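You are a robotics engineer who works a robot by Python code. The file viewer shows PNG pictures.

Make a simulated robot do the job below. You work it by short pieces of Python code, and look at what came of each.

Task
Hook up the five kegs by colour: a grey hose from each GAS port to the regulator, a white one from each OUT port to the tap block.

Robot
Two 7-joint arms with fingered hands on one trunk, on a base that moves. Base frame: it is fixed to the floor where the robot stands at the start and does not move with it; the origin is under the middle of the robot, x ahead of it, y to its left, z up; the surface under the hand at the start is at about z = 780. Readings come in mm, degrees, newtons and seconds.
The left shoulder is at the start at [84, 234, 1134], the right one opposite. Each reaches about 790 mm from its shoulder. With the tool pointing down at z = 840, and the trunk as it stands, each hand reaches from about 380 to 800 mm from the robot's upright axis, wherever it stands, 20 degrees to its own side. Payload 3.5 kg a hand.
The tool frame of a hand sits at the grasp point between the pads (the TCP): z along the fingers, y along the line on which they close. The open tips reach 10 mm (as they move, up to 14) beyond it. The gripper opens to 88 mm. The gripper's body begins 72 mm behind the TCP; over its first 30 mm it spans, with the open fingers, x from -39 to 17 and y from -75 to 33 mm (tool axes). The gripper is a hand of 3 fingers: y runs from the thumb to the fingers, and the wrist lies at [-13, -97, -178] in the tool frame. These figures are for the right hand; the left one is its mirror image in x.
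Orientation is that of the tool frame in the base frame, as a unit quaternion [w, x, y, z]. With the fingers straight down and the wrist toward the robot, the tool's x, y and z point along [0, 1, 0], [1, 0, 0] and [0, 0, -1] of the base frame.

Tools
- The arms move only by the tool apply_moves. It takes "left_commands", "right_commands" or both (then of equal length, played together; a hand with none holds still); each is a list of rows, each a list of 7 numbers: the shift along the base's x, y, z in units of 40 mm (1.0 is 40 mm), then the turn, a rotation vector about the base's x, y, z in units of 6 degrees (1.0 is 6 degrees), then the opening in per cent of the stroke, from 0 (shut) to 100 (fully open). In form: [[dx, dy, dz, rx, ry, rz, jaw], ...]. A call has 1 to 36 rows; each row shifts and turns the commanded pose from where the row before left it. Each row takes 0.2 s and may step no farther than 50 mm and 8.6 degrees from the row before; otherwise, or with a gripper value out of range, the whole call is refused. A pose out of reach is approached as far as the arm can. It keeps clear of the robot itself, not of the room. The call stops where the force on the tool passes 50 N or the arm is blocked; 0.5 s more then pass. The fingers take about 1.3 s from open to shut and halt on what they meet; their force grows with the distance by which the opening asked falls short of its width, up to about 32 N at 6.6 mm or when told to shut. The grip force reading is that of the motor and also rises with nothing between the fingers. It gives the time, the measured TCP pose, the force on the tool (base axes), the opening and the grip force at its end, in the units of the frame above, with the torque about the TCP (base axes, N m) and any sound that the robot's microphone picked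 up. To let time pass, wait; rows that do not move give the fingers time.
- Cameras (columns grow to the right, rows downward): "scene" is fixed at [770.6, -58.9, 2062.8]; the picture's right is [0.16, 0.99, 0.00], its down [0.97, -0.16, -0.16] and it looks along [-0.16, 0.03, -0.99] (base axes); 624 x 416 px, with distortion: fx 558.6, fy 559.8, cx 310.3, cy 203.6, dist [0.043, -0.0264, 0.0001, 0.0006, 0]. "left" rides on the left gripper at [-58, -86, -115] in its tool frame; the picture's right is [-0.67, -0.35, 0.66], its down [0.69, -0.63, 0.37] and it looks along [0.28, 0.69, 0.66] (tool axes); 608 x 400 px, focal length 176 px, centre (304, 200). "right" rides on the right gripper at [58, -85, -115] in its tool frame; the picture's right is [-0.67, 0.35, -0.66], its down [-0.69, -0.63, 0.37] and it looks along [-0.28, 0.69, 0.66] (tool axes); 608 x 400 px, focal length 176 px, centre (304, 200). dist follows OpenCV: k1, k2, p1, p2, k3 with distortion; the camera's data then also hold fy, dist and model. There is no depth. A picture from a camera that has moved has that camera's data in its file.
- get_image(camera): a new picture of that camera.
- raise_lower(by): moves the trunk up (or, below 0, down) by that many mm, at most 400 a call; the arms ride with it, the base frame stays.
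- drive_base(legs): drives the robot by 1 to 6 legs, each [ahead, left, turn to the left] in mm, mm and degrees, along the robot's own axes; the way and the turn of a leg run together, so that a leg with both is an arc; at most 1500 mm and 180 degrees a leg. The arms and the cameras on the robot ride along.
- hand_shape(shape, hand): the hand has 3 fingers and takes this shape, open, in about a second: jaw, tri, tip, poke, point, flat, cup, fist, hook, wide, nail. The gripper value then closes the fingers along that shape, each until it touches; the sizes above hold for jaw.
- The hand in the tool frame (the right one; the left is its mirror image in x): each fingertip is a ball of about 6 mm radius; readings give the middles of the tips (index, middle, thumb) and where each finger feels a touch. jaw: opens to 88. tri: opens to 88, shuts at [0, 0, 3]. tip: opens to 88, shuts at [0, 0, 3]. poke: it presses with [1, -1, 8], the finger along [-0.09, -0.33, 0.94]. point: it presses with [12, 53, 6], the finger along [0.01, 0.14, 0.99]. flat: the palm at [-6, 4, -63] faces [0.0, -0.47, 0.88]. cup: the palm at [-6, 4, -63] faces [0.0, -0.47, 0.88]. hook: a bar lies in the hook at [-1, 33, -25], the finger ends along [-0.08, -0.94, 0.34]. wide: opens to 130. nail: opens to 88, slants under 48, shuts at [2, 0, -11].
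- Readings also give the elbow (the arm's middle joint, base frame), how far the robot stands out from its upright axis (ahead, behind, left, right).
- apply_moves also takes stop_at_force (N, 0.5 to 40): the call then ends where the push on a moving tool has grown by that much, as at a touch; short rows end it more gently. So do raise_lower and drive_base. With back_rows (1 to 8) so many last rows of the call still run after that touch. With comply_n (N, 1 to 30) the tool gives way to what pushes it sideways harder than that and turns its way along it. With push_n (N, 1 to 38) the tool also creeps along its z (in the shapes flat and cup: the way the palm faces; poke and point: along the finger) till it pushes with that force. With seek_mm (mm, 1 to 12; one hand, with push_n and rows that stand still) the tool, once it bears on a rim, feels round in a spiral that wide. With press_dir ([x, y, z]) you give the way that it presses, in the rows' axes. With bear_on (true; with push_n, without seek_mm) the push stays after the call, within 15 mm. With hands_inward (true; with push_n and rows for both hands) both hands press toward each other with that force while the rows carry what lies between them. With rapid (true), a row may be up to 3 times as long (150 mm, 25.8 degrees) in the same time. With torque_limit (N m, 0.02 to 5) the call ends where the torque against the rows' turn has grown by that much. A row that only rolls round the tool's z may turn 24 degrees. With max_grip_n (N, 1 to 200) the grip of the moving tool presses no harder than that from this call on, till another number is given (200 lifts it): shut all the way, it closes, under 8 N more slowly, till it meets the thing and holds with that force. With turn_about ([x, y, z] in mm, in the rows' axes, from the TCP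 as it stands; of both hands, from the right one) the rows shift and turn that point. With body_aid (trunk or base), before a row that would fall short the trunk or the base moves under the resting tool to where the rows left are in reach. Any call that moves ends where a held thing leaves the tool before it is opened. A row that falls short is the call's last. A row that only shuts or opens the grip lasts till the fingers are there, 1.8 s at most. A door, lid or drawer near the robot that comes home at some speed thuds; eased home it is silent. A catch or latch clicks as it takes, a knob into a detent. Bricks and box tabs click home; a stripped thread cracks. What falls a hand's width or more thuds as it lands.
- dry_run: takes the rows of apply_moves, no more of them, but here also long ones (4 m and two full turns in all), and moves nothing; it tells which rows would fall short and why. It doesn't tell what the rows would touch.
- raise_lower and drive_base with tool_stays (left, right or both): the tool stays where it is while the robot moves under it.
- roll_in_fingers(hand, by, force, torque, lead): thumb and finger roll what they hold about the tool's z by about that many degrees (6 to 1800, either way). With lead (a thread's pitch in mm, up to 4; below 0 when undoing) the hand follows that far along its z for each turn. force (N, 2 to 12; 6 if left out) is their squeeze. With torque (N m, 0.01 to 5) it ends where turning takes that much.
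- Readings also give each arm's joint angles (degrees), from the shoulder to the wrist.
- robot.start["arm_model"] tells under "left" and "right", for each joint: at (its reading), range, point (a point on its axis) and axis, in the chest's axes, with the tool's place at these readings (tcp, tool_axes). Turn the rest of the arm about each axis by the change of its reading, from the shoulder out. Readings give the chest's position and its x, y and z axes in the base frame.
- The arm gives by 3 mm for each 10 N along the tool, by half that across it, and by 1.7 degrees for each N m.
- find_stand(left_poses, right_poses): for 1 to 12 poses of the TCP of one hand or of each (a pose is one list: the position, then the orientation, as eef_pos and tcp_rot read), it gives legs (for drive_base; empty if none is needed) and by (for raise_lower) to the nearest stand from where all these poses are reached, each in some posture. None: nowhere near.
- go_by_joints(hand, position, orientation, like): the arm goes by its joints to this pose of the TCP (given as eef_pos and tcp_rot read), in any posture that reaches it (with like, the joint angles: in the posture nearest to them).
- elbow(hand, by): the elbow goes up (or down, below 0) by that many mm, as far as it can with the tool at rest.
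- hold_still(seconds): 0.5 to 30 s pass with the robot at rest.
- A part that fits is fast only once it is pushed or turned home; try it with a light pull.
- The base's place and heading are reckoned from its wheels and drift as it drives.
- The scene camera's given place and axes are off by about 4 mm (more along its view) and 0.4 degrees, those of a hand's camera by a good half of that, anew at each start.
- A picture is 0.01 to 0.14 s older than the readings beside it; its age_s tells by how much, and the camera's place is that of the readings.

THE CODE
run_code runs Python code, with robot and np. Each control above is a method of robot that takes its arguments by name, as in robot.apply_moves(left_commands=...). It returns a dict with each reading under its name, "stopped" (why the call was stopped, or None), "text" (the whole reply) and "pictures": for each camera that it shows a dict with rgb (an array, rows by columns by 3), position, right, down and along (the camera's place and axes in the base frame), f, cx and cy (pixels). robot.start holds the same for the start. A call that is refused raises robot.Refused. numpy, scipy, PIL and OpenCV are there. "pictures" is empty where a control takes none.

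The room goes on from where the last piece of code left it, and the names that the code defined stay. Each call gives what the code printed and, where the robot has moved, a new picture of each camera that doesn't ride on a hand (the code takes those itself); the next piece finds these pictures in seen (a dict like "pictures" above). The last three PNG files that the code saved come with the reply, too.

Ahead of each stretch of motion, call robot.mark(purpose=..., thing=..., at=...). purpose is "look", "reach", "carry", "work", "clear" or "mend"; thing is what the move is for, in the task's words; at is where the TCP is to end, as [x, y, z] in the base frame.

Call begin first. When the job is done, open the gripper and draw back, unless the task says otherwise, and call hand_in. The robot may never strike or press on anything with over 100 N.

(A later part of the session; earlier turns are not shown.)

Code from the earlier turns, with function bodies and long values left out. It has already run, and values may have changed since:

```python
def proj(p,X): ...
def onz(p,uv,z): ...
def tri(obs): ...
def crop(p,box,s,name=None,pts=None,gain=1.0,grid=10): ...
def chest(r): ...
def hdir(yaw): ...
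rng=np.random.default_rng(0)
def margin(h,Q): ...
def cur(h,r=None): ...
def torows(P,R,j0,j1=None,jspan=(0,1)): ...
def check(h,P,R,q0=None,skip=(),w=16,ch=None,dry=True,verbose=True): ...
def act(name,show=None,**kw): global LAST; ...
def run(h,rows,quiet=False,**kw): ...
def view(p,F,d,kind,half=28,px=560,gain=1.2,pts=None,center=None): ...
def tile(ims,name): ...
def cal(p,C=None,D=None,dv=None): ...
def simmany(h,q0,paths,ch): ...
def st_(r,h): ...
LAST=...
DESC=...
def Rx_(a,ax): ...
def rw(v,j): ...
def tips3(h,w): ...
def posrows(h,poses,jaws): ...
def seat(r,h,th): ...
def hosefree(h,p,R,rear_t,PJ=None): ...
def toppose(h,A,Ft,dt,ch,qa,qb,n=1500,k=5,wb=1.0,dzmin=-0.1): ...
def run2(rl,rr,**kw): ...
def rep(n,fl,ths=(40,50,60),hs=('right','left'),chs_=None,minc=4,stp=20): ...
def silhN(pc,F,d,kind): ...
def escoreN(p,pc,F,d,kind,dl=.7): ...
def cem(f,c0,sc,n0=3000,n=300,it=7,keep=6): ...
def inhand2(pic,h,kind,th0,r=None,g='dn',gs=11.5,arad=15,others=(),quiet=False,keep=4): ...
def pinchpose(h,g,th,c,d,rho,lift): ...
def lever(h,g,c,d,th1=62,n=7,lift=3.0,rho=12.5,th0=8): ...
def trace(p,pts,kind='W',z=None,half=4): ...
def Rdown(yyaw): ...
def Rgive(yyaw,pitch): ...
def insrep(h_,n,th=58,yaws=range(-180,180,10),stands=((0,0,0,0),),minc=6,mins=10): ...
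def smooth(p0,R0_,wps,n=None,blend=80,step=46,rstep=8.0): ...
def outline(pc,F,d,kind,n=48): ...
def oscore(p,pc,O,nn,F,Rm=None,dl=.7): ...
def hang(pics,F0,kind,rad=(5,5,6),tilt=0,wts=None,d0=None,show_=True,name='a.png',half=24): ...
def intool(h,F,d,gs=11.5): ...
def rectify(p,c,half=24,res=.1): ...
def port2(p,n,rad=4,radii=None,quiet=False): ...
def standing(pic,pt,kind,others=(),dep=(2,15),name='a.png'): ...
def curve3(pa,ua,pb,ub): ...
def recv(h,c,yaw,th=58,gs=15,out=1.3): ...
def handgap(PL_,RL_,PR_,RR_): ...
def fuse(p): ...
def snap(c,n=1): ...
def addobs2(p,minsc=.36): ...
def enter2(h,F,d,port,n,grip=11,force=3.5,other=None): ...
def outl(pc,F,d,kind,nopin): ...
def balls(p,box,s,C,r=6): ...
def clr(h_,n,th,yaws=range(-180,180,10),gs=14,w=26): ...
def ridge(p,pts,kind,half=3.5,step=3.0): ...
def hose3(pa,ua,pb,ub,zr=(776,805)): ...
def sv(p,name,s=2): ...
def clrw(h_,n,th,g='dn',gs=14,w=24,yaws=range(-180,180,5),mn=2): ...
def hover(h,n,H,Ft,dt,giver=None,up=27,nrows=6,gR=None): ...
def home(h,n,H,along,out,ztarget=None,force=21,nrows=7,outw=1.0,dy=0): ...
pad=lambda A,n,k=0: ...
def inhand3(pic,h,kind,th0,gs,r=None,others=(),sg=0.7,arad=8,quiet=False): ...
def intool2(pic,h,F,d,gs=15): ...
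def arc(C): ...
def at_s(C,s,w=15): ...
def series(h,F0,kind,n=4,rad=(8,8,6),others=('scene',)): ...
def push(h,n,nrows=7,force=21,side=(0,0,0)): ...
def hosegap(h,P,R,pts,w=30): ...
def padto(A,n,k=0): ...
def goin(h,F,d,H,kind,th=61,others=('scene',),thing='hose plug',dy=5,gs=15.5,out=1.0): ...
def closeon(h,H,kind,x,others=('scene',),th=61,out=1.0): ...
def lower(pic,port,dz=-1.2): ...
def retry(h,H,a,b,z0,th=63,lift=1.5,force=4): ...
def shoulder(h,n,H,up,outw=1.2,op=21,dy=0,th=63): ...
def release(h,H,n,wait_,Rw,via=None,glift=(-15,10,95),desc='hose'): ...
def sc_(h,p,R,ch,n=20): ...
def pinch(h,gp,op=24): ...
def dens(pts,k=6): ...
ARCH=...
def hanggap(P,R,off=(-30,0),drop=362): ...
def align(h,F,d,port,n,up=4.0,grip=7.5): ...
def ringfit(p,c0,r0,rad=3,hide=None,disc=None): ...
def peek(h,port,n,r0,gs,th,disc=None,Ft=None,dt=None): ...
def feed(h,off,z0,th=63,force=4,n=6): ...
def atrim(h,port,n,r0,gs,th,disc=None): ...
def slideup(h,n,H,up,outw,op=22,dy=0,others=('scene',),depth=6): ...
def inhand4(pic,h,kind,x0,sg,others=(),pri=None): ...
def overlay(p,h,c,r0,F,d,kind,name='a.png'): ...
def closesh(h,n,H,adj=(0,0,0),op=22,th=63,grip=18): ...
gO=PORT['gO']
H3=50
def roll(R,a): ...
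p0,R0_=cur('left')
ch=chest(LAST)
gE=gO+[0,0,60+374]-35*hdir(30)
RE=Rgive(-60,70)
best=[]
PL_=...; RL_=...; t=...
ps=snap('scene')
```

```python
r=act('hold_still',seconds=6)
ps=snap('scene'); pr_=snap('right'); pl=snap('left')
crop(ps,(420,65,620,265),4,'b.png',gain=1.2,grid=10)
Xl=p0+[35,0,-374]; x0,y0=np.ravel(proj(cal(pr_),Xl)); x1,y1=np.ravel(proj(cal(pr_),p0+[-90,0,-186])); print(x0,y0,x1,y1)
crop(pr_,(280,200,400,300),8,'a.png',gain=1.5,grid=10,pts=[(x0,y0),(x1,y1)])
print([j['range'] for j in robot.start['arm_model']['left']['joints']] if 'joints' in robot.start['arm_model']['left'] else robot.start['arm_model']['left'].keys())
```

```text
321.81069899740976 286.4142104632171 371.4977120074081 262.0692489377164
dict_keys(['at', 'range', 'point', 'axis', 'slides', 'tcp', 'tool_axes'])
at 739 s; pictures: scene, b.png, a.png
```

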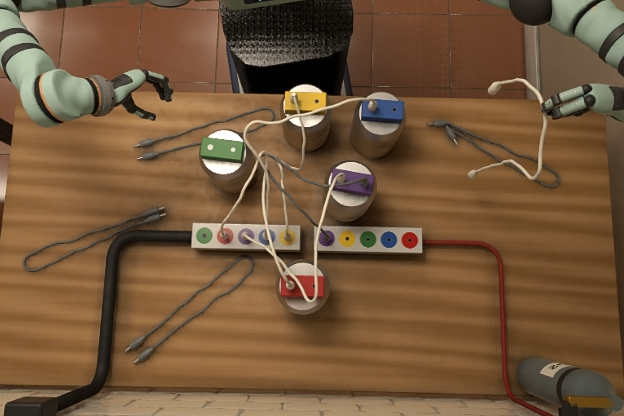

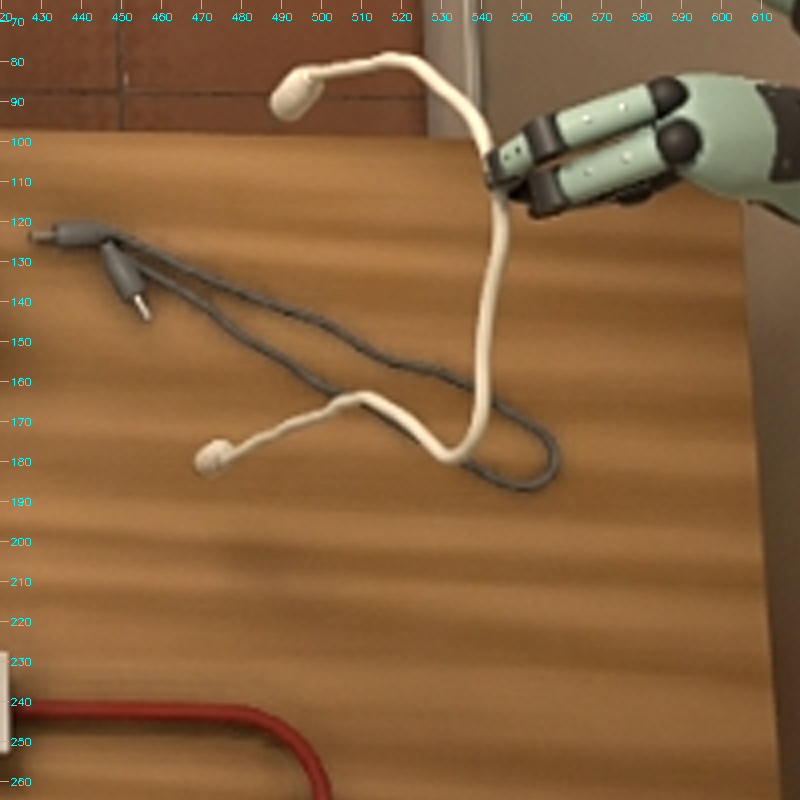

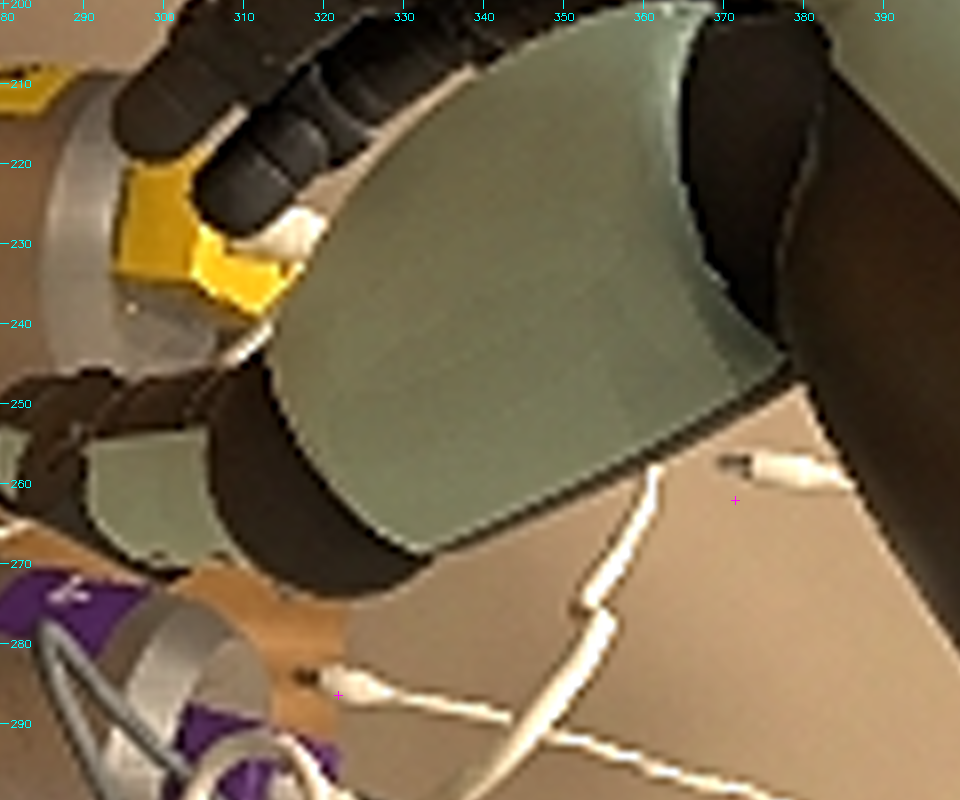

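```python
XL,e=tri([(pr_,(319.8,284.5)),(ps,(471.5,179.5))]); print('long',XL,e,XL-p0)
XS,e=tri([(pr_,(373.5,257.5)),(ps,(490.5,90.5))]); print('short',XS,e,XS-p0)
print(robot.start['arm_model']['left']['range'])
q0=LAST['left_joint angles']; cands=[];paths=[]
for i in range(120):
    psiE=rng.uniform(-85,-50); pitE=rng.uniform(55,85); gE=gO+[0,0,55+385]-30*hdir(psiE+90)
    w=[(np.array([rng.uniform(470,540),260,1430.]),Rgive(rng.uniform(-90,-55),rng.uniform(60,90))),(np.array([rng.uniform(450,490),100,1500.]),Rgive(rng.uniform(-90,-50),rng.uniform(65,95))),(np.array([gE[0]+rng.uniform(0,30),-175,1500.]),Rgive(psiE+rng.uniform(-8,8),rng.uniform(65,90))),(gE,Rgive(psiE,pitE))]
    cands.append((w,psiE,pitE)); paths.append(smooth(p0,R0_,w,blend=70,step=40,rstep=6))
Qs,E,PJ=simmany('left',q0,paths,ch); T,N,_=Qs.shape; mg=margin('left',Qs.reshape(-1,7)).reshape(T,N); mg[:6]=99
sc=[(min(mg[:,i].min(),20)-5*E[:,i].max()-.3*np.abs(np.diff(Qs[:,i],axis=0)).max()-.2*len(paths[i][0]),i) for i in range(N)]; sc.sort(reverse=True)
for s_,i in sc[:4]: print(round(s_,1),i,mg[:,i].min().round(),np.abs(np.diff(Qs[:,i],axis=0)).max().round(),np.round(cands[i][1:]),Qs[-1,i].round(),hanggap(*paths[i],off=(30,0),drop=400).min())
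```

```text
long [588.6 318.6 891.8] [array([ 0.2, -0.5]), array([-0.2,  1. ])] [  27.2   -1.7 -378.2]
short [ 458.7  323.4 1091.9] [array([-0.4,  1. ]), array([ 0.1, -2.3])] [-102.7    3.1 -178.1]
[[-66.0, 170.0], [-23.0, 147.0], [-147.0, 147.0], [2.0, 144.0], [-164.0, 164.0], [-164.0, 164.0], [-172.0, 172.0]]
10.7 51 21.0 12.0 [-85.  70.] [144.  40. -72.  78.  13.   6. 114.] 29
10.5 97 23.0 13.0 [-79.  71.] [147.  41. -74.  81.  27.  -3. 106.] 36
10.5 69 24.0 13.0 [-81.  74.] [142.  40. -68.  82.  11.  -4. 118.] 18
10.4 99 24.0 11.0 [-76.  82.] [133.  35. -57.  88.   8. -20. 116.] 19
at 739 s; pictures: none, as the robot has not moved
```

```python
w,psiE,pitE=cands[97]; gE=gO+[0,0,48+378]-27*hdir(psiE+90); w=w[:3]+[(gE,Rgive(psiE,pitE))]
PL_,RL_=smooth(p0,R0_,w,blend=70,step=36,rstep=6); Q,t=check('left',PL_,RL_,w=0); print(hanggap(PL_,RL_,off=(27,0),drop=394))
if 'every row' in t:
    robot.mark(purpose='carry',thing='last white hose to the green keg OUT port',at=[float(v) for v in gE])
    r=run('left',torows(PL_,RL_,0),quiet=True); st_(r,'left'); print(r['left_fingertips'],r['left_joint angles'])
    r=act('hold_still',seconds=5); sv(snap('right'),'a.png')
```

```text
rows 29 hand clear (296.6, 'plugyO', [13.0, -97.0, -178.0]) at 29 | sim err 0 margin 14 arm clear 90@23 minJ6 1 end [143.  41. -71.  84.  26.  -5. 105.] elbow [ 337.  252. 1267.]
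  dry: every row is in reach
[136 136 138 140 146 156 150 138 128 116 109 110 113  96  81  73  71  71  64  59  51  39  39  48  61  57  45  37  33  32]
t 750.4 None pos [413.3, -210.1, 1399.9] F [0.7, 0.3, -0.3] w 0.1 gf 12.0 touch None 
[[-4.0, 5.1, -9.1], [7.1, -2.0, -48.9], [-1.9, -7.9, -11.0]] [143.2, 41.2, -69.8, 84.9, 32.2, -6.7, 99.0]
at 756 s; pictures: scene, a.png
```

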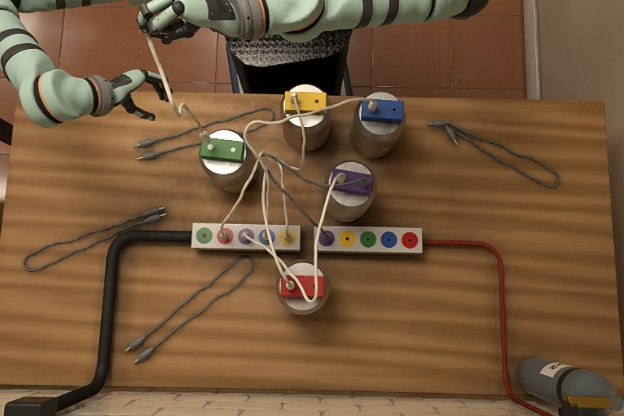

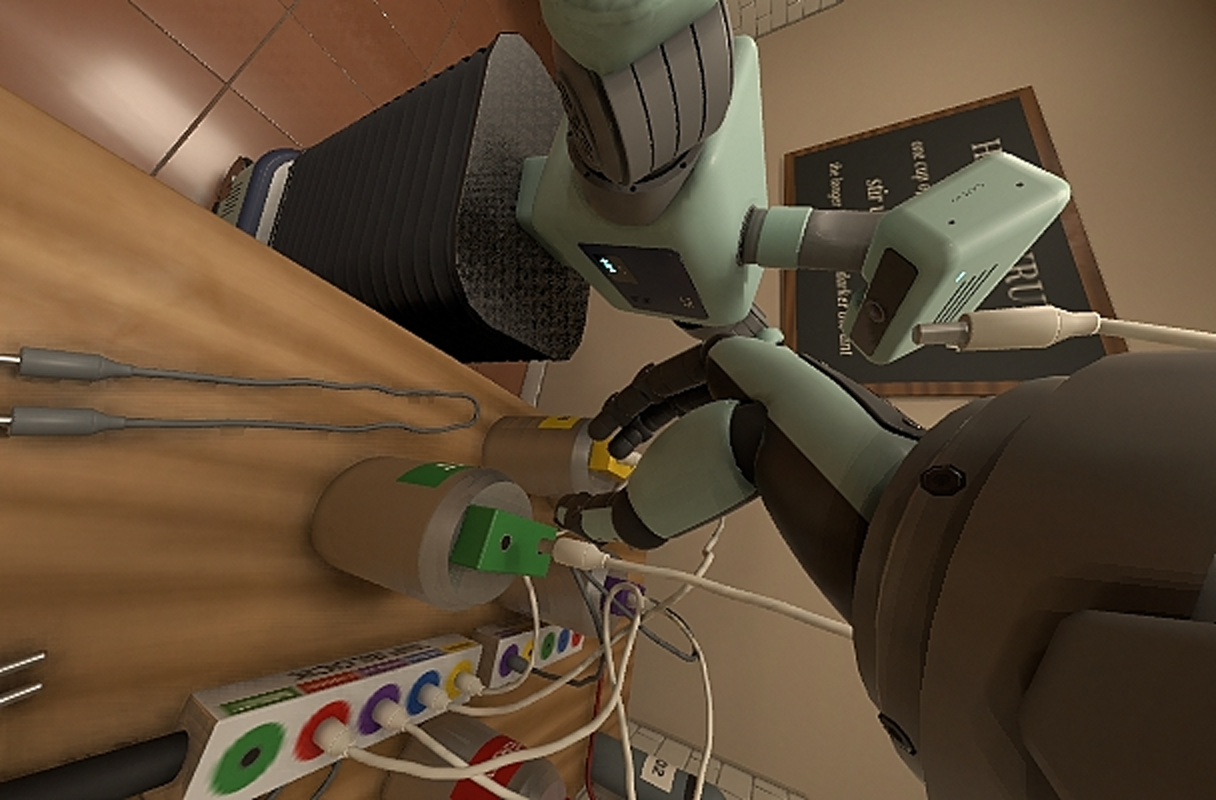

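```python
h='right'; H=H3
ps=snap('scene'); pr_=snap('right'); X,e=tri([(pr_,(277.5,274)),(ps,(204.5,136.5))]); print(X,e)
Fm,pics=series(h,X,'W',n=5,rad=(7,7,6)); print(Fm-gO); c=port2(pics[0],'gO'); c=port2(pics[1],'gO')
```

```text
[ 438.4 -210.3 1019.8] [array([-0.8,  1.5]), array([ 0.2, -1. ])]
front [ 435.3 -200.7 1016.9] d [0.0, 0.0, -1.0] scores [0.42, 0.39]
front [ 435.4 -200.7 1016.9] d [0.0, 0.0, -1.0] scores [0.43, 0.39]
front [ 435.3 -200.7 1016.9] d [0.0, 0.0, -1.0] scores [0.43, 0.39]
front [ 435.4 -200.7 1016.9] d [0.0, 0.0, -1.0] scores [0.43, 0.39]
front [ 435.3 -200.7 1016.9] d [0.0, 0.0, -1.0] scores [0.42, 0.39]
mean [ 435.3 -200.7 1016.9] spread [0.1 0.  0. ]
[-6.7  4.9 43. ]
port gO off [-1.8 -2.2] radii [4.8] score 0.54
port gO off [0.1 0.1] radii [5.7] score 0.44
at 760 s; pictures: a.png
```

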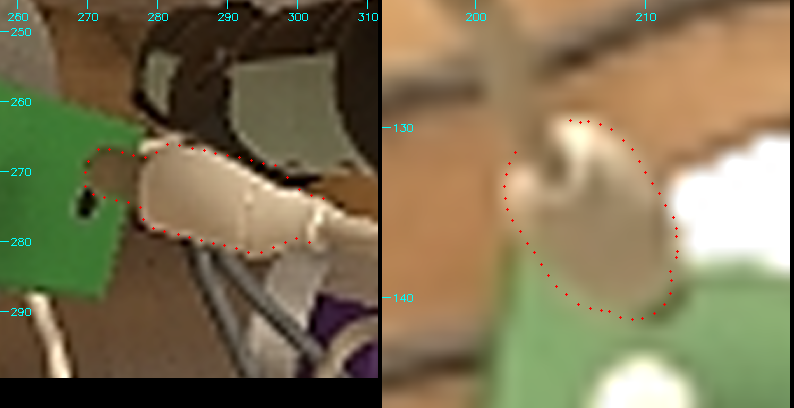

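```python
F2,d2=goin(h,Fm,np.array([0,0,-1.]),H,'W',thing='plug of the last white hose',out=0.3,dy=4.5)
p=snap(h,2); crop(p,(245,205,335,275),10,'b.png',gain=2.0,grid=5)
```

```text
rows 9 hand clear (64.7, 'kegg', [2.0, -26.0, -16.0]) at 9 | sim err 0 margin 33 arm clear 169@8 minJ6 89 end [ 131.   93. -101.  109.  -49.   89.   38.] elbow [ 228. -488. 1179.]
  dry: every row is in reach
t 762.4 None pos [436.5, -204.2, 1034.4] F [0.5, -0.6, 0.9] w 28.0 gf 0.1 touch None 
[-1.2  0.7 -0.6]
front [ 436.4 -200.9 1017.9] d [-0.02, 0.02, -1.0] scores [0.28, 0.34]
plug in tool: along 15.2 out 0.4 y 3.8 theta 61.2
plug in tool: along 14.3 out 0.9 y 2.4 theta 61.5
use [14.6  0.7  2.8]
at 763 s; pictures: scene, a.png, b.png
```

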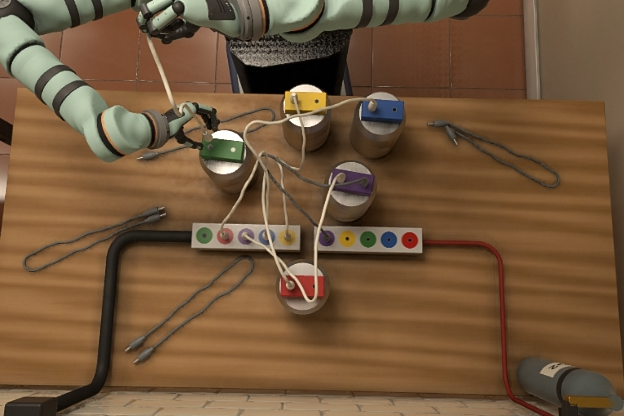

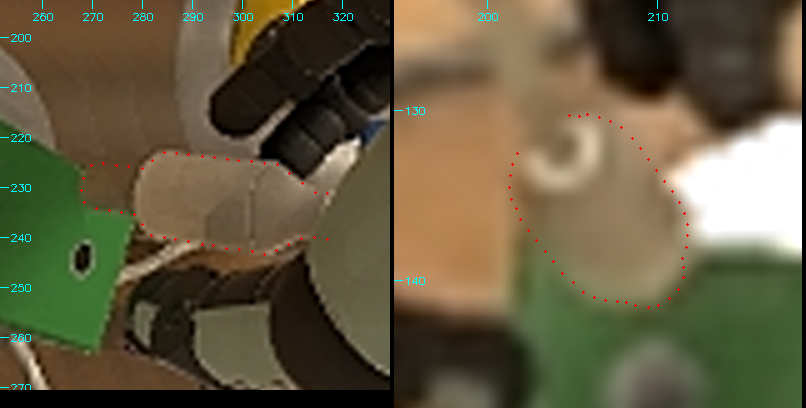

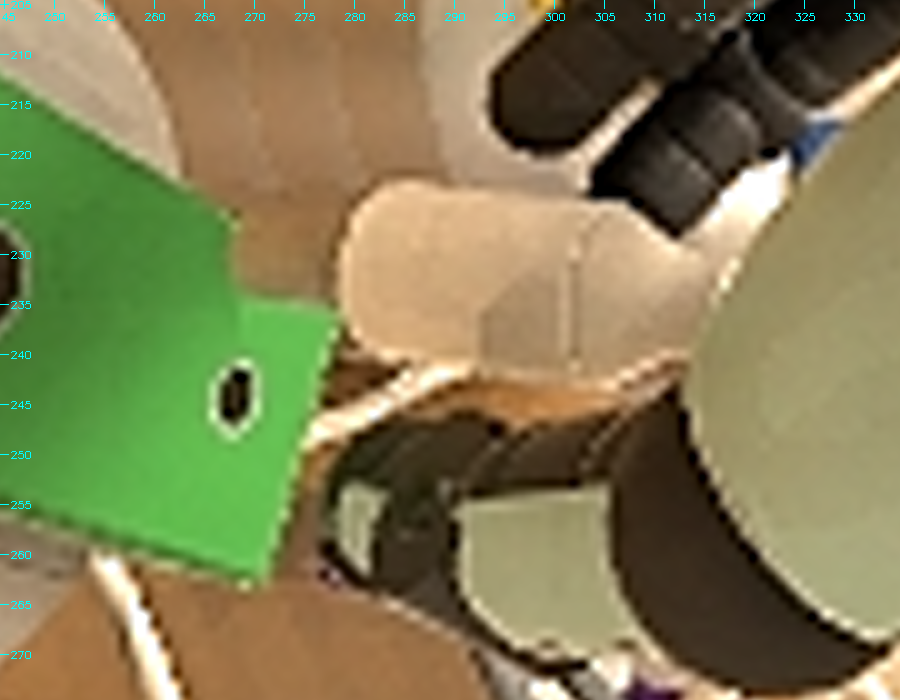

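```python
F,d,Ft,dt=closeon(h,H,'W',goin.x,out=-0.3)
```

```text
t 764.1 None pos [437.1, -204.7, 1035.8] F [0.1, 0.3, 0.3] w 5.6 gf 3.4 touch [[3.7, 7.4, 3.5], [-3.9, 4.0, 0.8], [1.6, -7.3, 1.9]] 
t 764.1 gf 3.4 w 5.6 centre [ 1.6 -0.1] ridges -7.0 0.7 tips y [ 12.7   4.8 -12.8]
in hand: along 16.3 out -3.5 y 1.6 theta 65.2 side -0.7 score 0.371 | tip [ 437.3 -203.8 1001.1] tilt 4.1
at 764 s; pictures: scene, a.png
```

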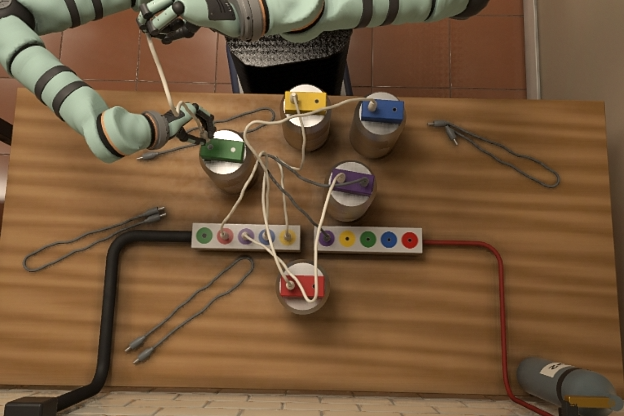

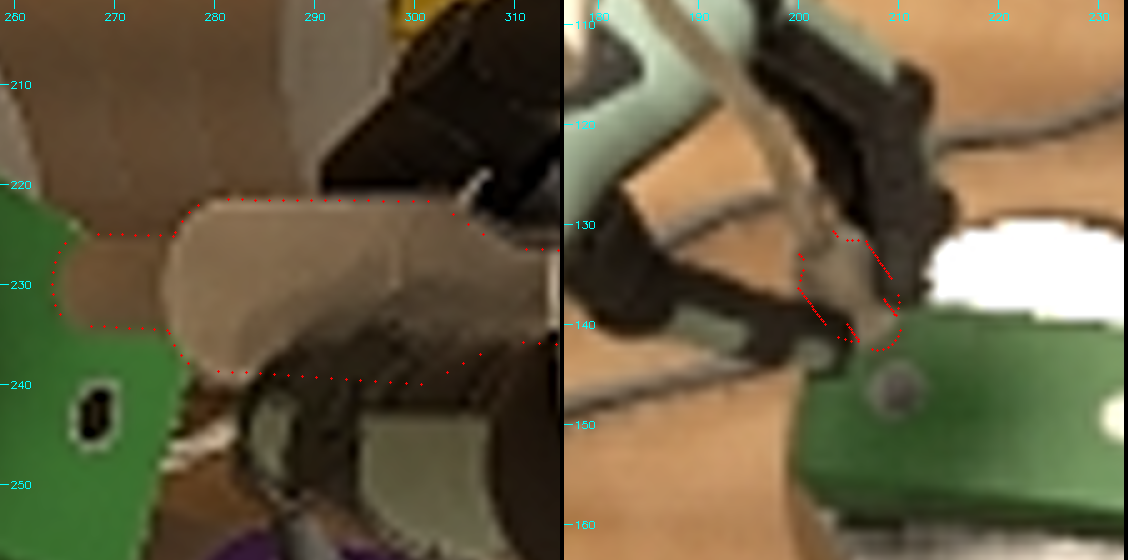

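```python
r=act('hold_still',seconds=1.0); st_(r,h); seat(r,h,61)
p=snap(h,3); ps=snap('scene',2); F,d,Ft,dt=inhand4(p,h,'W',[16.3,-3.5,1,62,0],[1,1.5,1,5,3],others=[ps]); tile([view(q,F,d,'W') for q in (p,ps)],'a.png')
```

```text
t 765.4 None pos [437.1, -204.7, 1035.8] F [-0.2, 0.6, 0.5] w 5.9 gf 4.6 touch [[3.6, 9.1, 4.4], [-5.7, 4.0, 1.3], [1.3, -5.8, 2.2]] 
t 765.4 gf 4.6 w 5.9 centre [1.3 1.4] ridges -8.3 -0.7 tips y [13.   4.6 -9.9]
in hand: along 15.5 out -3.5 y 1.5 theta 67.9 side -1.4 score 0.390 | tip [ 438.5 -202.9 1001.9] tilt 6.9
at 765 s; pictures: scene, a.png
```

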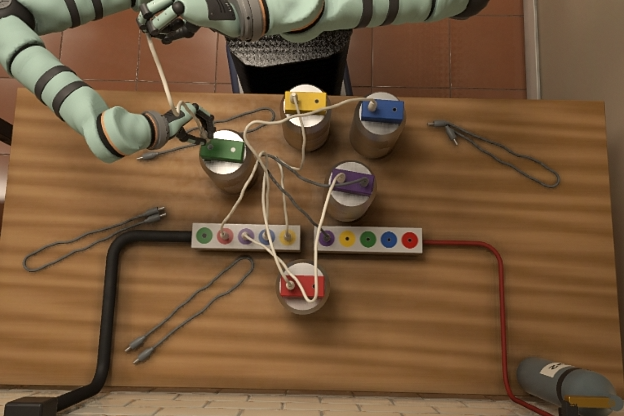

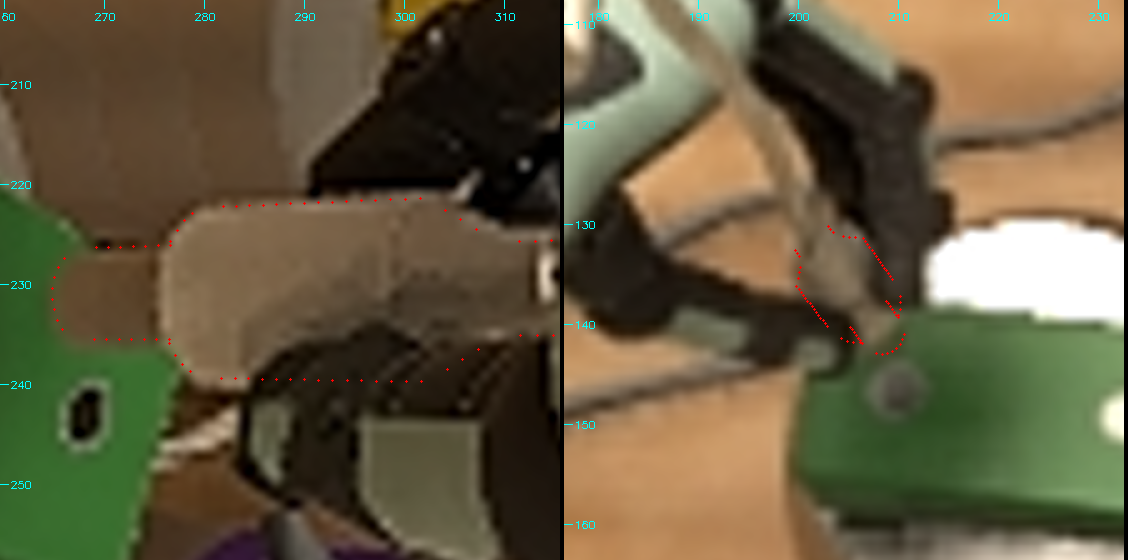

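```python
Y=cur(h)[1][:,1]; robot.mark(purpose='mend',thing='grip on the white plug over the green keg',at=[float(v) for v in cur(h)[0]-2.5*hdir(H)])
r=run(h,[rw(2.5*Y,0),rw([0,0,0],26),rw(-2.6*hdir(H)-2.2*Y,26)],quiet=True); st_(r,h); r=act('hold_still',seconds=1.5)
xs=[]
for i in range(3):
    pics=[snap(h),snap('scene')]; F2,d2=hang(pics,Fm,'W',rad=(3,3,3),tilt=3,wts=[1,.6]); xs.append(intool2(pics[0],h,F2,d2,15))
print(np.mean(xs,0).round(1)); crop(pics[0],(245,205,335,275),10,'b.png',gain=2.0,grid=5)
```

```text
t 767.5 None pos [436.5, -206.9, 1036.6] F [-0.2, -0.4, 0.5] w 22.5 gf 0.2 touch None 
front [ 433.7 -203.4 1017.6] d [-0.0, 0.03, -1.0] scores [0.3, 0.37]
plug in tool: along 16.5 out -1.7 y 4.1 theta 62.2
front [ 433.7 -203.4 1018. ] d [-0.01, 0.01, -1.0] scores [0.3, 0.37]
plug in tool: along 16.0 out -1.5 y 4.2 theta 61.5
front [ 433.7 -203.3 1017.5] d [-0.0, 0.02, -1.0] scores [0.3, 0.36]
plug in tool: along 16.5 out -1.6 y 4.2 theta 62.0
[16.3 -1.6  4.2]
at 769 s; pictures: scene, a.png, b.png
```

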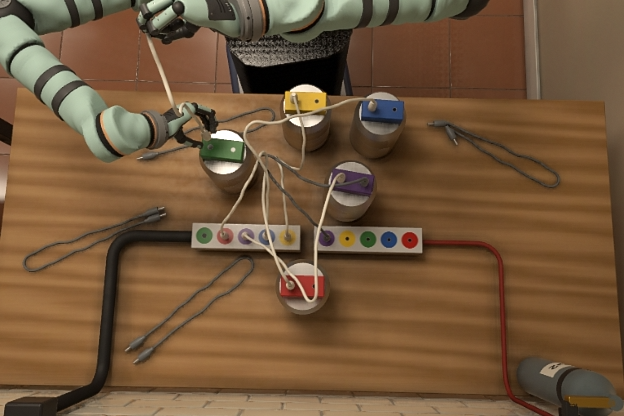

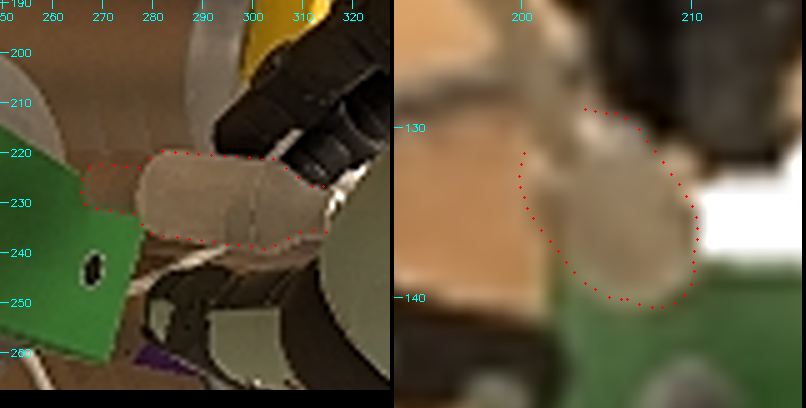

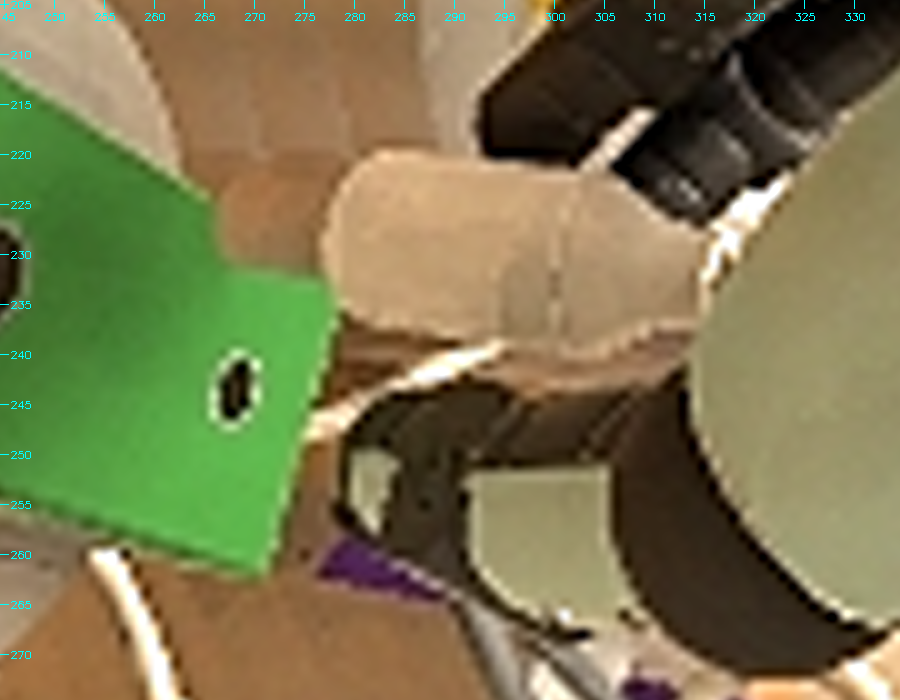

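```python
F,d,Ft,dt=closeon(h,H,'W',np.mean(xs,0),out=0.6)
```

```text
t 770.2 None pos [436.1, -206.8, 1034.6] F [-0.5, 0.6, -1.4] w 8.3 gf 7.4 touch [[3.7, 6.0, 4.3], [-8.2, 7.7, 2.3], [-0.8, -7.2, 3.0]] 
t 770.2 gf 7.4 w 8.3 centre [-5.2  0.5] ridges -5.3 0.4 tips y [  8.3  12.5 -10.8]
in hand: along 16.0 out 2.9 y 2.1 theta 69.7 side -0.6 score 0.402 | tip [ 440.6 -199.8 1001.5] tilt 8.6
at 770 s; pictures: scene, a.png
```

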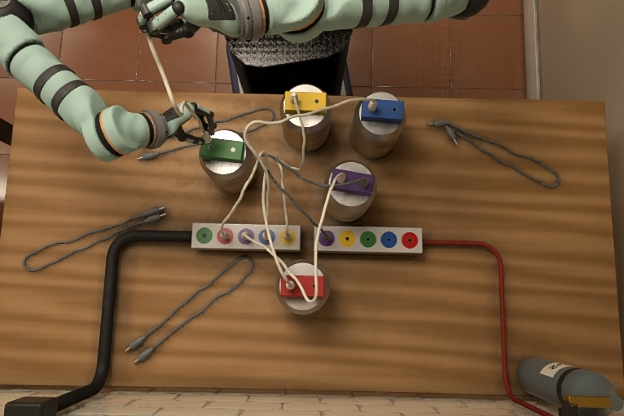

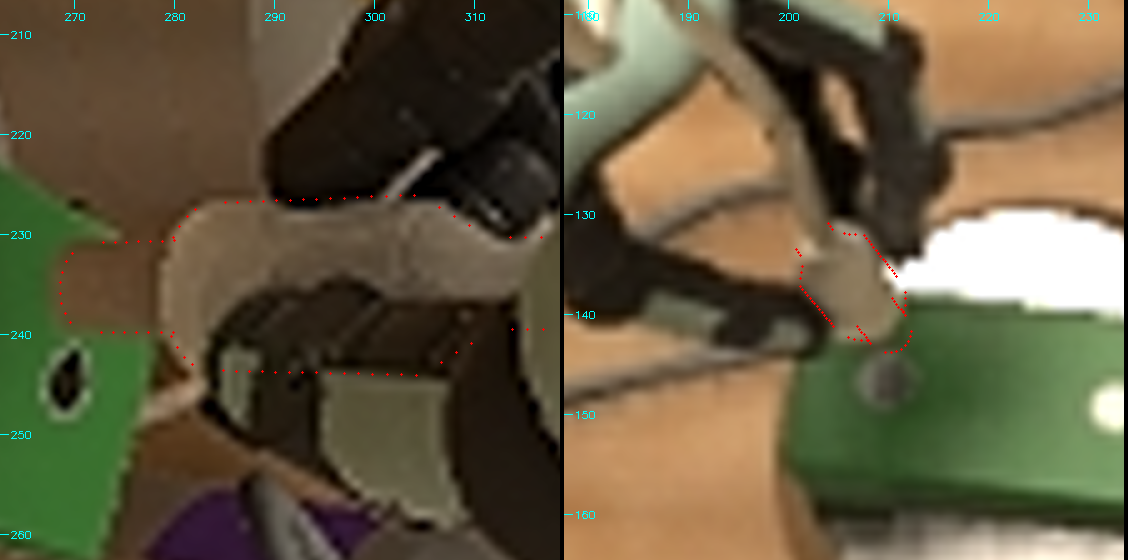

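```python
def reseat(h,H,de,th=61,op=17,grip=7):
    r=run(h,[rw([0,0,0],op),rw(de*hdir(H),op)],quiet=True); w_=r[h+'_grip_width']; p=snap(h); crop(p,(245,205,335,275) if h=='right' else (273,205,363,275),10,'b.png',gain=2.0,grid=5)
    r=run(h,[rw([0,0,0],0)],quiet=True,max_grip_n=grip); print('opened to',w_); st_(r,h); return seat(r,h,th)
s_=reseat(h,H,1.2)
p=snap(h,2); ps=snap('scene'); F,d,Ft,dt=inhand4(p,h,'W',[16,-s_[0]-1.8,s_[1]+.7,65,0],[1,1,.8,5,3],others=[ps]); tile([view(q,F,d,'W') for q in (p,ps)],'a.png')
```

```text
opened to 14.4
t 773.1 None pos [436.6, -206.8, 1035.0] F [-0.9, 0.6, -0.2] w 10.4 gf 7.2 touch [[3.3, 6.9, 4.0], [-8.2, 7.2, 2.4], [-1.1, -6.2, 3.1]] 
t 773.1 gf 7.2 w 10.4 centre [-3.8  0.8] ridges -5.9 1.2 tips y [ 10.3  10.5 -11.2]
in hand: along 16.3 out 2.1 y 1.7 theta 68.9 side 3.5 score 0.401 | tip [ 438.9 -199.4 1001.4] tilt 8.5
at 773 s; pictures: scene, b.png, a.png
```

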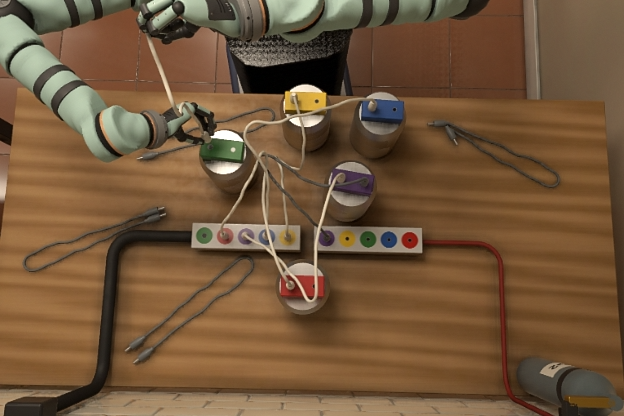

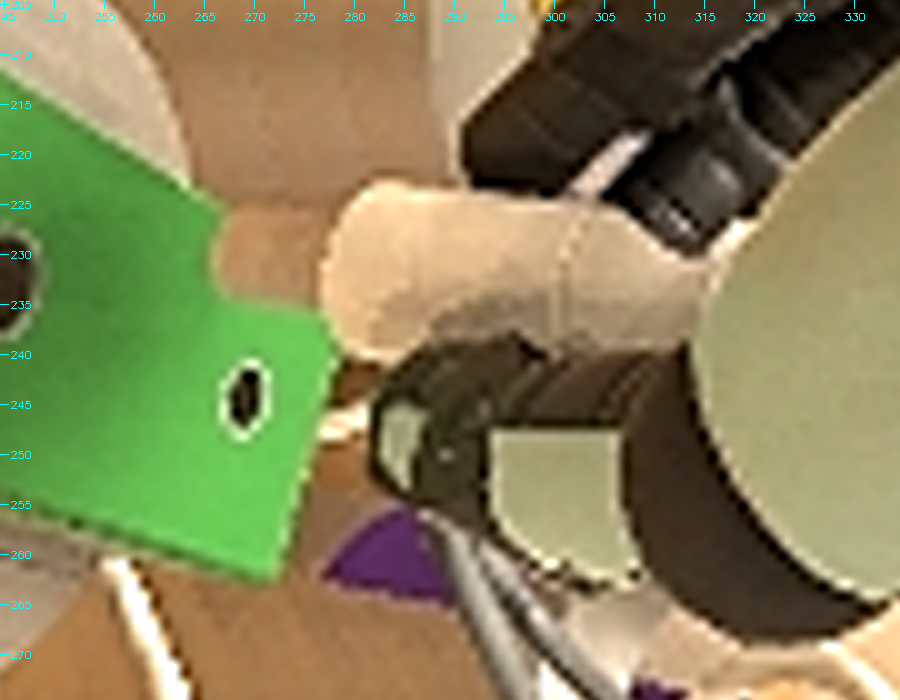

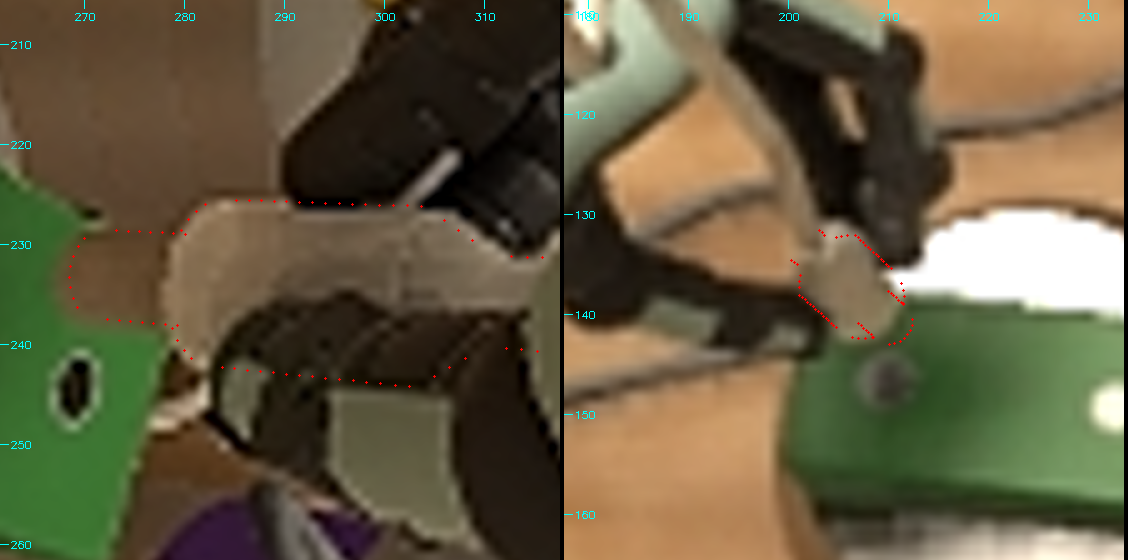

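```python
p=snap(h,4); ps=snap('scene',3)
F,d,Ft,dt=inhand4(p,h,'W',[16.8,1.3,1.0,62,2],[1,.7,.6,3,3],others=[ps]); tile([view(q,F,d,'W') for q in (p,ps)],'c.png'); print(F,d.round(2).tolist())
dv=gO+[0,0,27]-F; print(dv)
r=hover(h,'gO',H,Ft,dt,giver=dv+[-1,-1,-2],nrows=4); seat(r,h,63)
p=snap(h,4); ps=snap('scene',2); x0=inhand4.x.copy(); F,d,Ft,dt=inhand4(p,h,'W',x0,[.8,.8,.6,3,2],others=[ps]); port=port2(p,'gO'); tile([view(q,F,d,'W') for q in (p,ps)],'a.png'); overlay(p,h,port,5.2,F,d,'W','b.png')
```

```text
in hand: along 16.2 out 2.0 y 1.5 theta 67.1 side 2.9 score 0.380 | tip [ 438.5 -200.6 1001.4] tilt 6.6
[ 438.1 -202.3 1016.8] [0.03, 0.11, -0.99]
[  3.9  -3.3 -15.8]
t 774.4 None pos [441.6, -209.2, 1020.0] F [0.0, 0.0, -0.3] w 10.5 gf 6.6 touch [[4.0, 7.3, 3.3], [-8.3, 7.3, 1.3], [-1.3, -5.6, 2.9]] 
t 774.4 gf 6.6 w 10.5 centre [-3.3  1.1] ridges -6.0 1.3 tips y [ 10.1  10.5 -11.2]
in hand: along 16.1 out 2.3 y 1.7 theta 66.9 side 2.9 score 0.405 | tip [ 443.2 -204.9  986.1] tilt 0.2
port gO off [-0.3 -1.2] radii [5.] score 0.50
tip-port [ 1.5  1.9 12.2] hole px [261.  230.2] tip px [271.1 232.5]
at 775 s; pictures: scene, c.png, a.png, b.png
```

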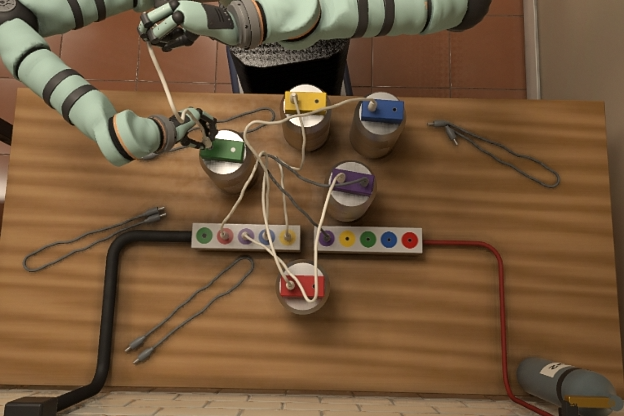

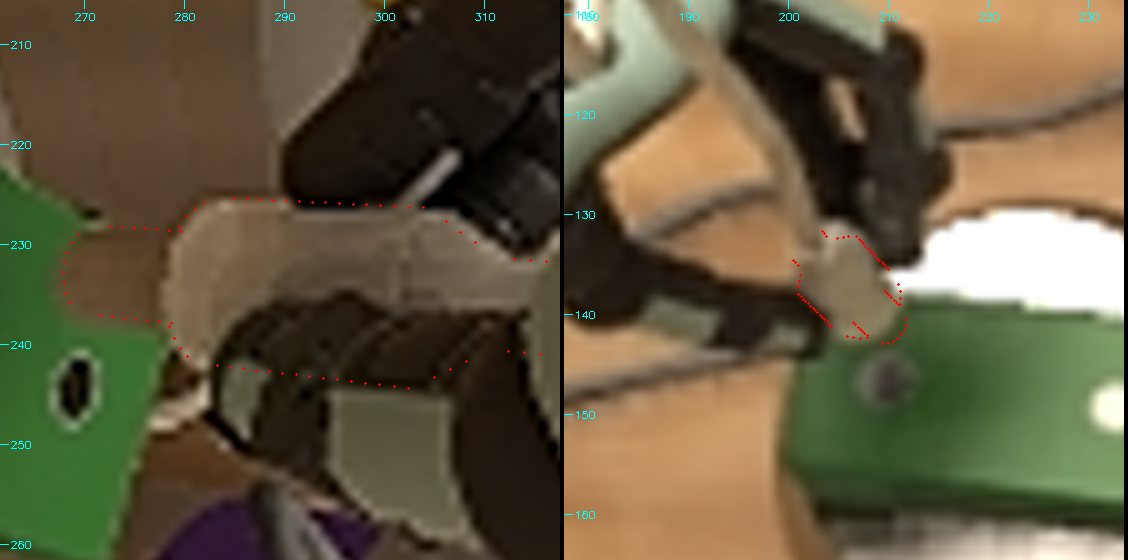

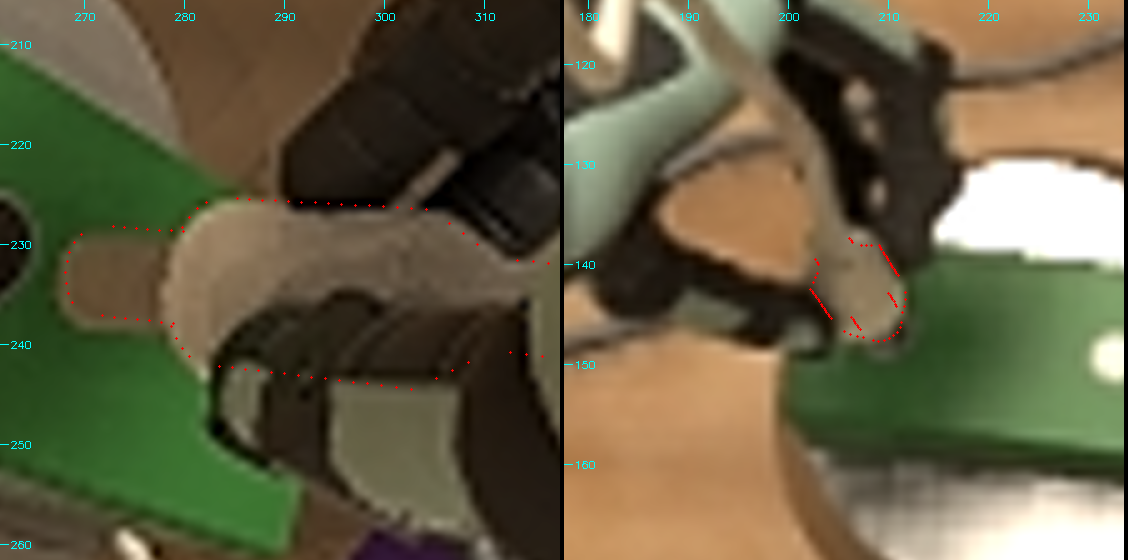

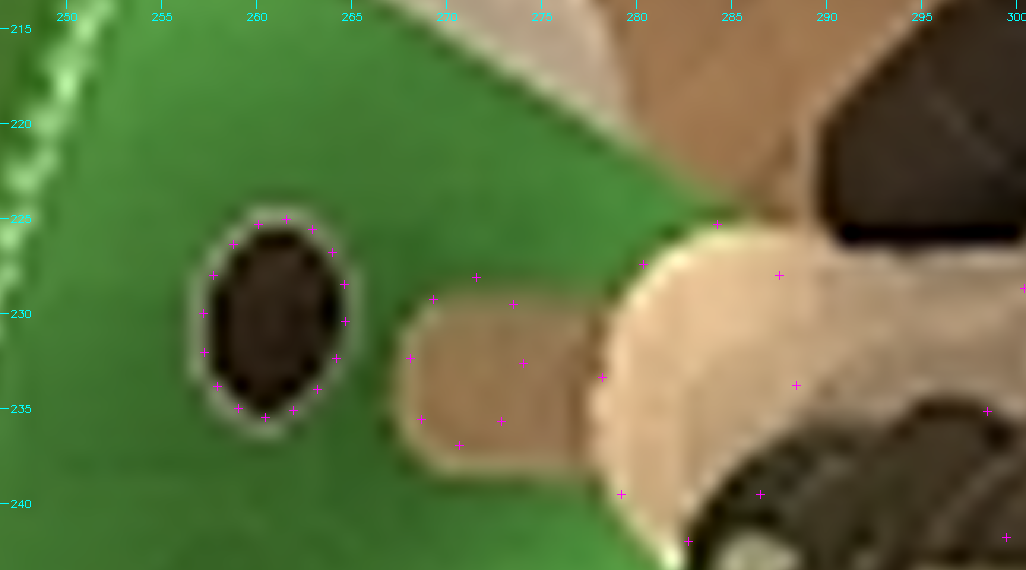

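```python
for x0 in ([17,2.1,1.1,67,0],[17,2.1,1.1,63,-2],[17,2.1,1.1,70,1]):
    F,d,Ft,dt=inhand4(p,h,'W',x0,[1.5,.7,.6,5,4],others=[ps]); print(np.ravel(proj(cal(p),F+15.5*d)).round(1))
F,d,Ft,dt=inhand4(p,h,'W',[17,2.1,1.1,66,0],[1.5,.7,.6,5,4]); print(np.ravel(proj(cal(p),F+15.5*d)).round(1))
overlay(p,h,port,5.2,F,d,'W','b.png')
```

```text
in hand: along 15.8 out 2.2 y 1.7 theta 65.5 side 1.7 score 0.403 | tip [ 443.1 -206.   986.4] tilt 1.7
[270.6 232.5]
in hand: along 15.8 out 2.3 y 1.7 theta 65.5 side 1.8 score 0.400 | tip [ 443.2 -206.   986.4] tilt 1.7
[270.6 232.5]
in hand: along 18.0 out 1.6 y 1.8 theta 71.3 side 2.1 score 0.403 | tip [ 444.7 -203.8  984.5] tilt 4.5
[270.6 234. ]
in hand: along 16.3 out 1.9 y 1.2 theta 66.5 side 2.5 score 0.241 | tip [ 443.3 -205.9  985.9] tilt 0.4
[270.3 232.6]
tip-port [ 1.6  0.9 12. ] hole px [261.  230.2] tip px [270.3 232.6]
at 775 s; pictures: b.png
```

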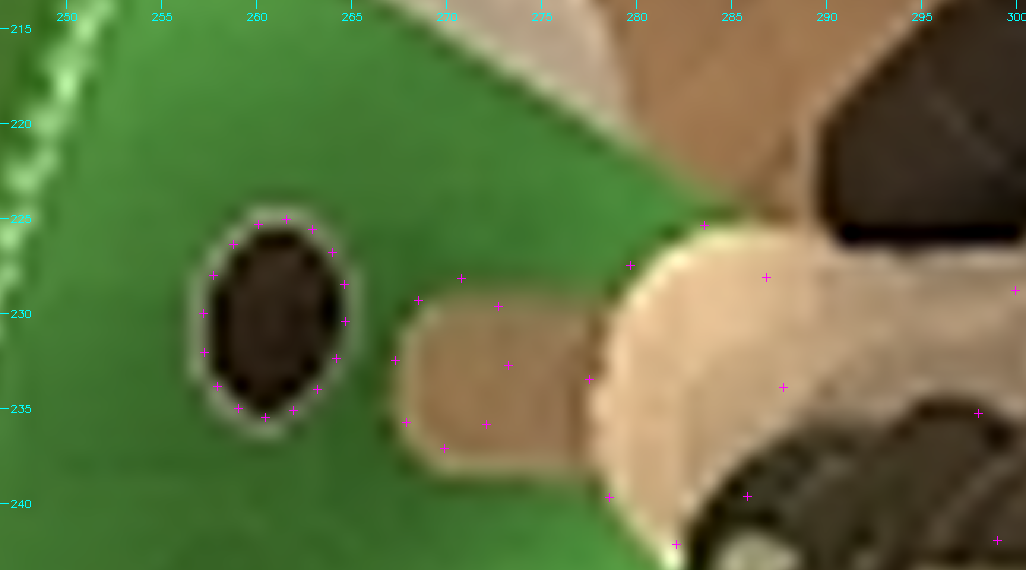

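```python
pc=cal(p); tip=onz(pc,(270.3,233.7),985.5); port=lower(p,port,-0.5); print(tip,port,tip-port)
v=port+[0,0,4.2]-tip; p0=cur(h)[0]
robot.mark(purpose='work',thing='push the plug into '+DESC['gO'],at=[float(x) for x in p0+v-[0,0,15]])
r=run2([rw([0,0,-4],0)]*2,[rw(v/2,0)]*2); print((cur(h)[0]-p0-v).round(1)); seat(r,h,66); z0=p0[2]+v[2]-4.2
tipe=tip+cur(h)[0]-p0
p=snap(h,5); c,s=ringfit(p,port,5.2); pc=cal(p); a=np.arange(16)*np.pi/8; u=np.c_[np.cos(a),np.sin(a),0*a]
print('port',c,'tip est',tipe,tipe-c,'hole px',np.ravel(proj(pc,c)),'tip px',np.ravel(proj(pc,tipe)),'above hole px',np.ravel(proj(pc,np.r_[c[:2],tipe[2]])))
crop(p,(254,222,286,246),30,'a.png',gain=2.0,grid=2,pts=proj(pc,np.r_[c+5.2*u,tipe+4.4*u[::2]]))
```

```text
[ 444.4 -205.3  985.5] [ 441.7 -206.3  973.4] [ 2.7  1.  12.1]
[ 0.5 -0.7  1.3]
t 776.0 gf 7.1 w 8.5 centre [-4.4  0.8] ridges -6.3 1.3 tips y [ 10.4  10.5 -11.6]
port [ 441.8 -206.2  973.4] tip est [ 442.2 -207.   978.9] [ 0.4 -0.8  5.5] hole px [267.7 233.2] tip px [271.2 233.9] above hole px [271.8 233.5]
at 778 s; pictures: scene, a.png
```

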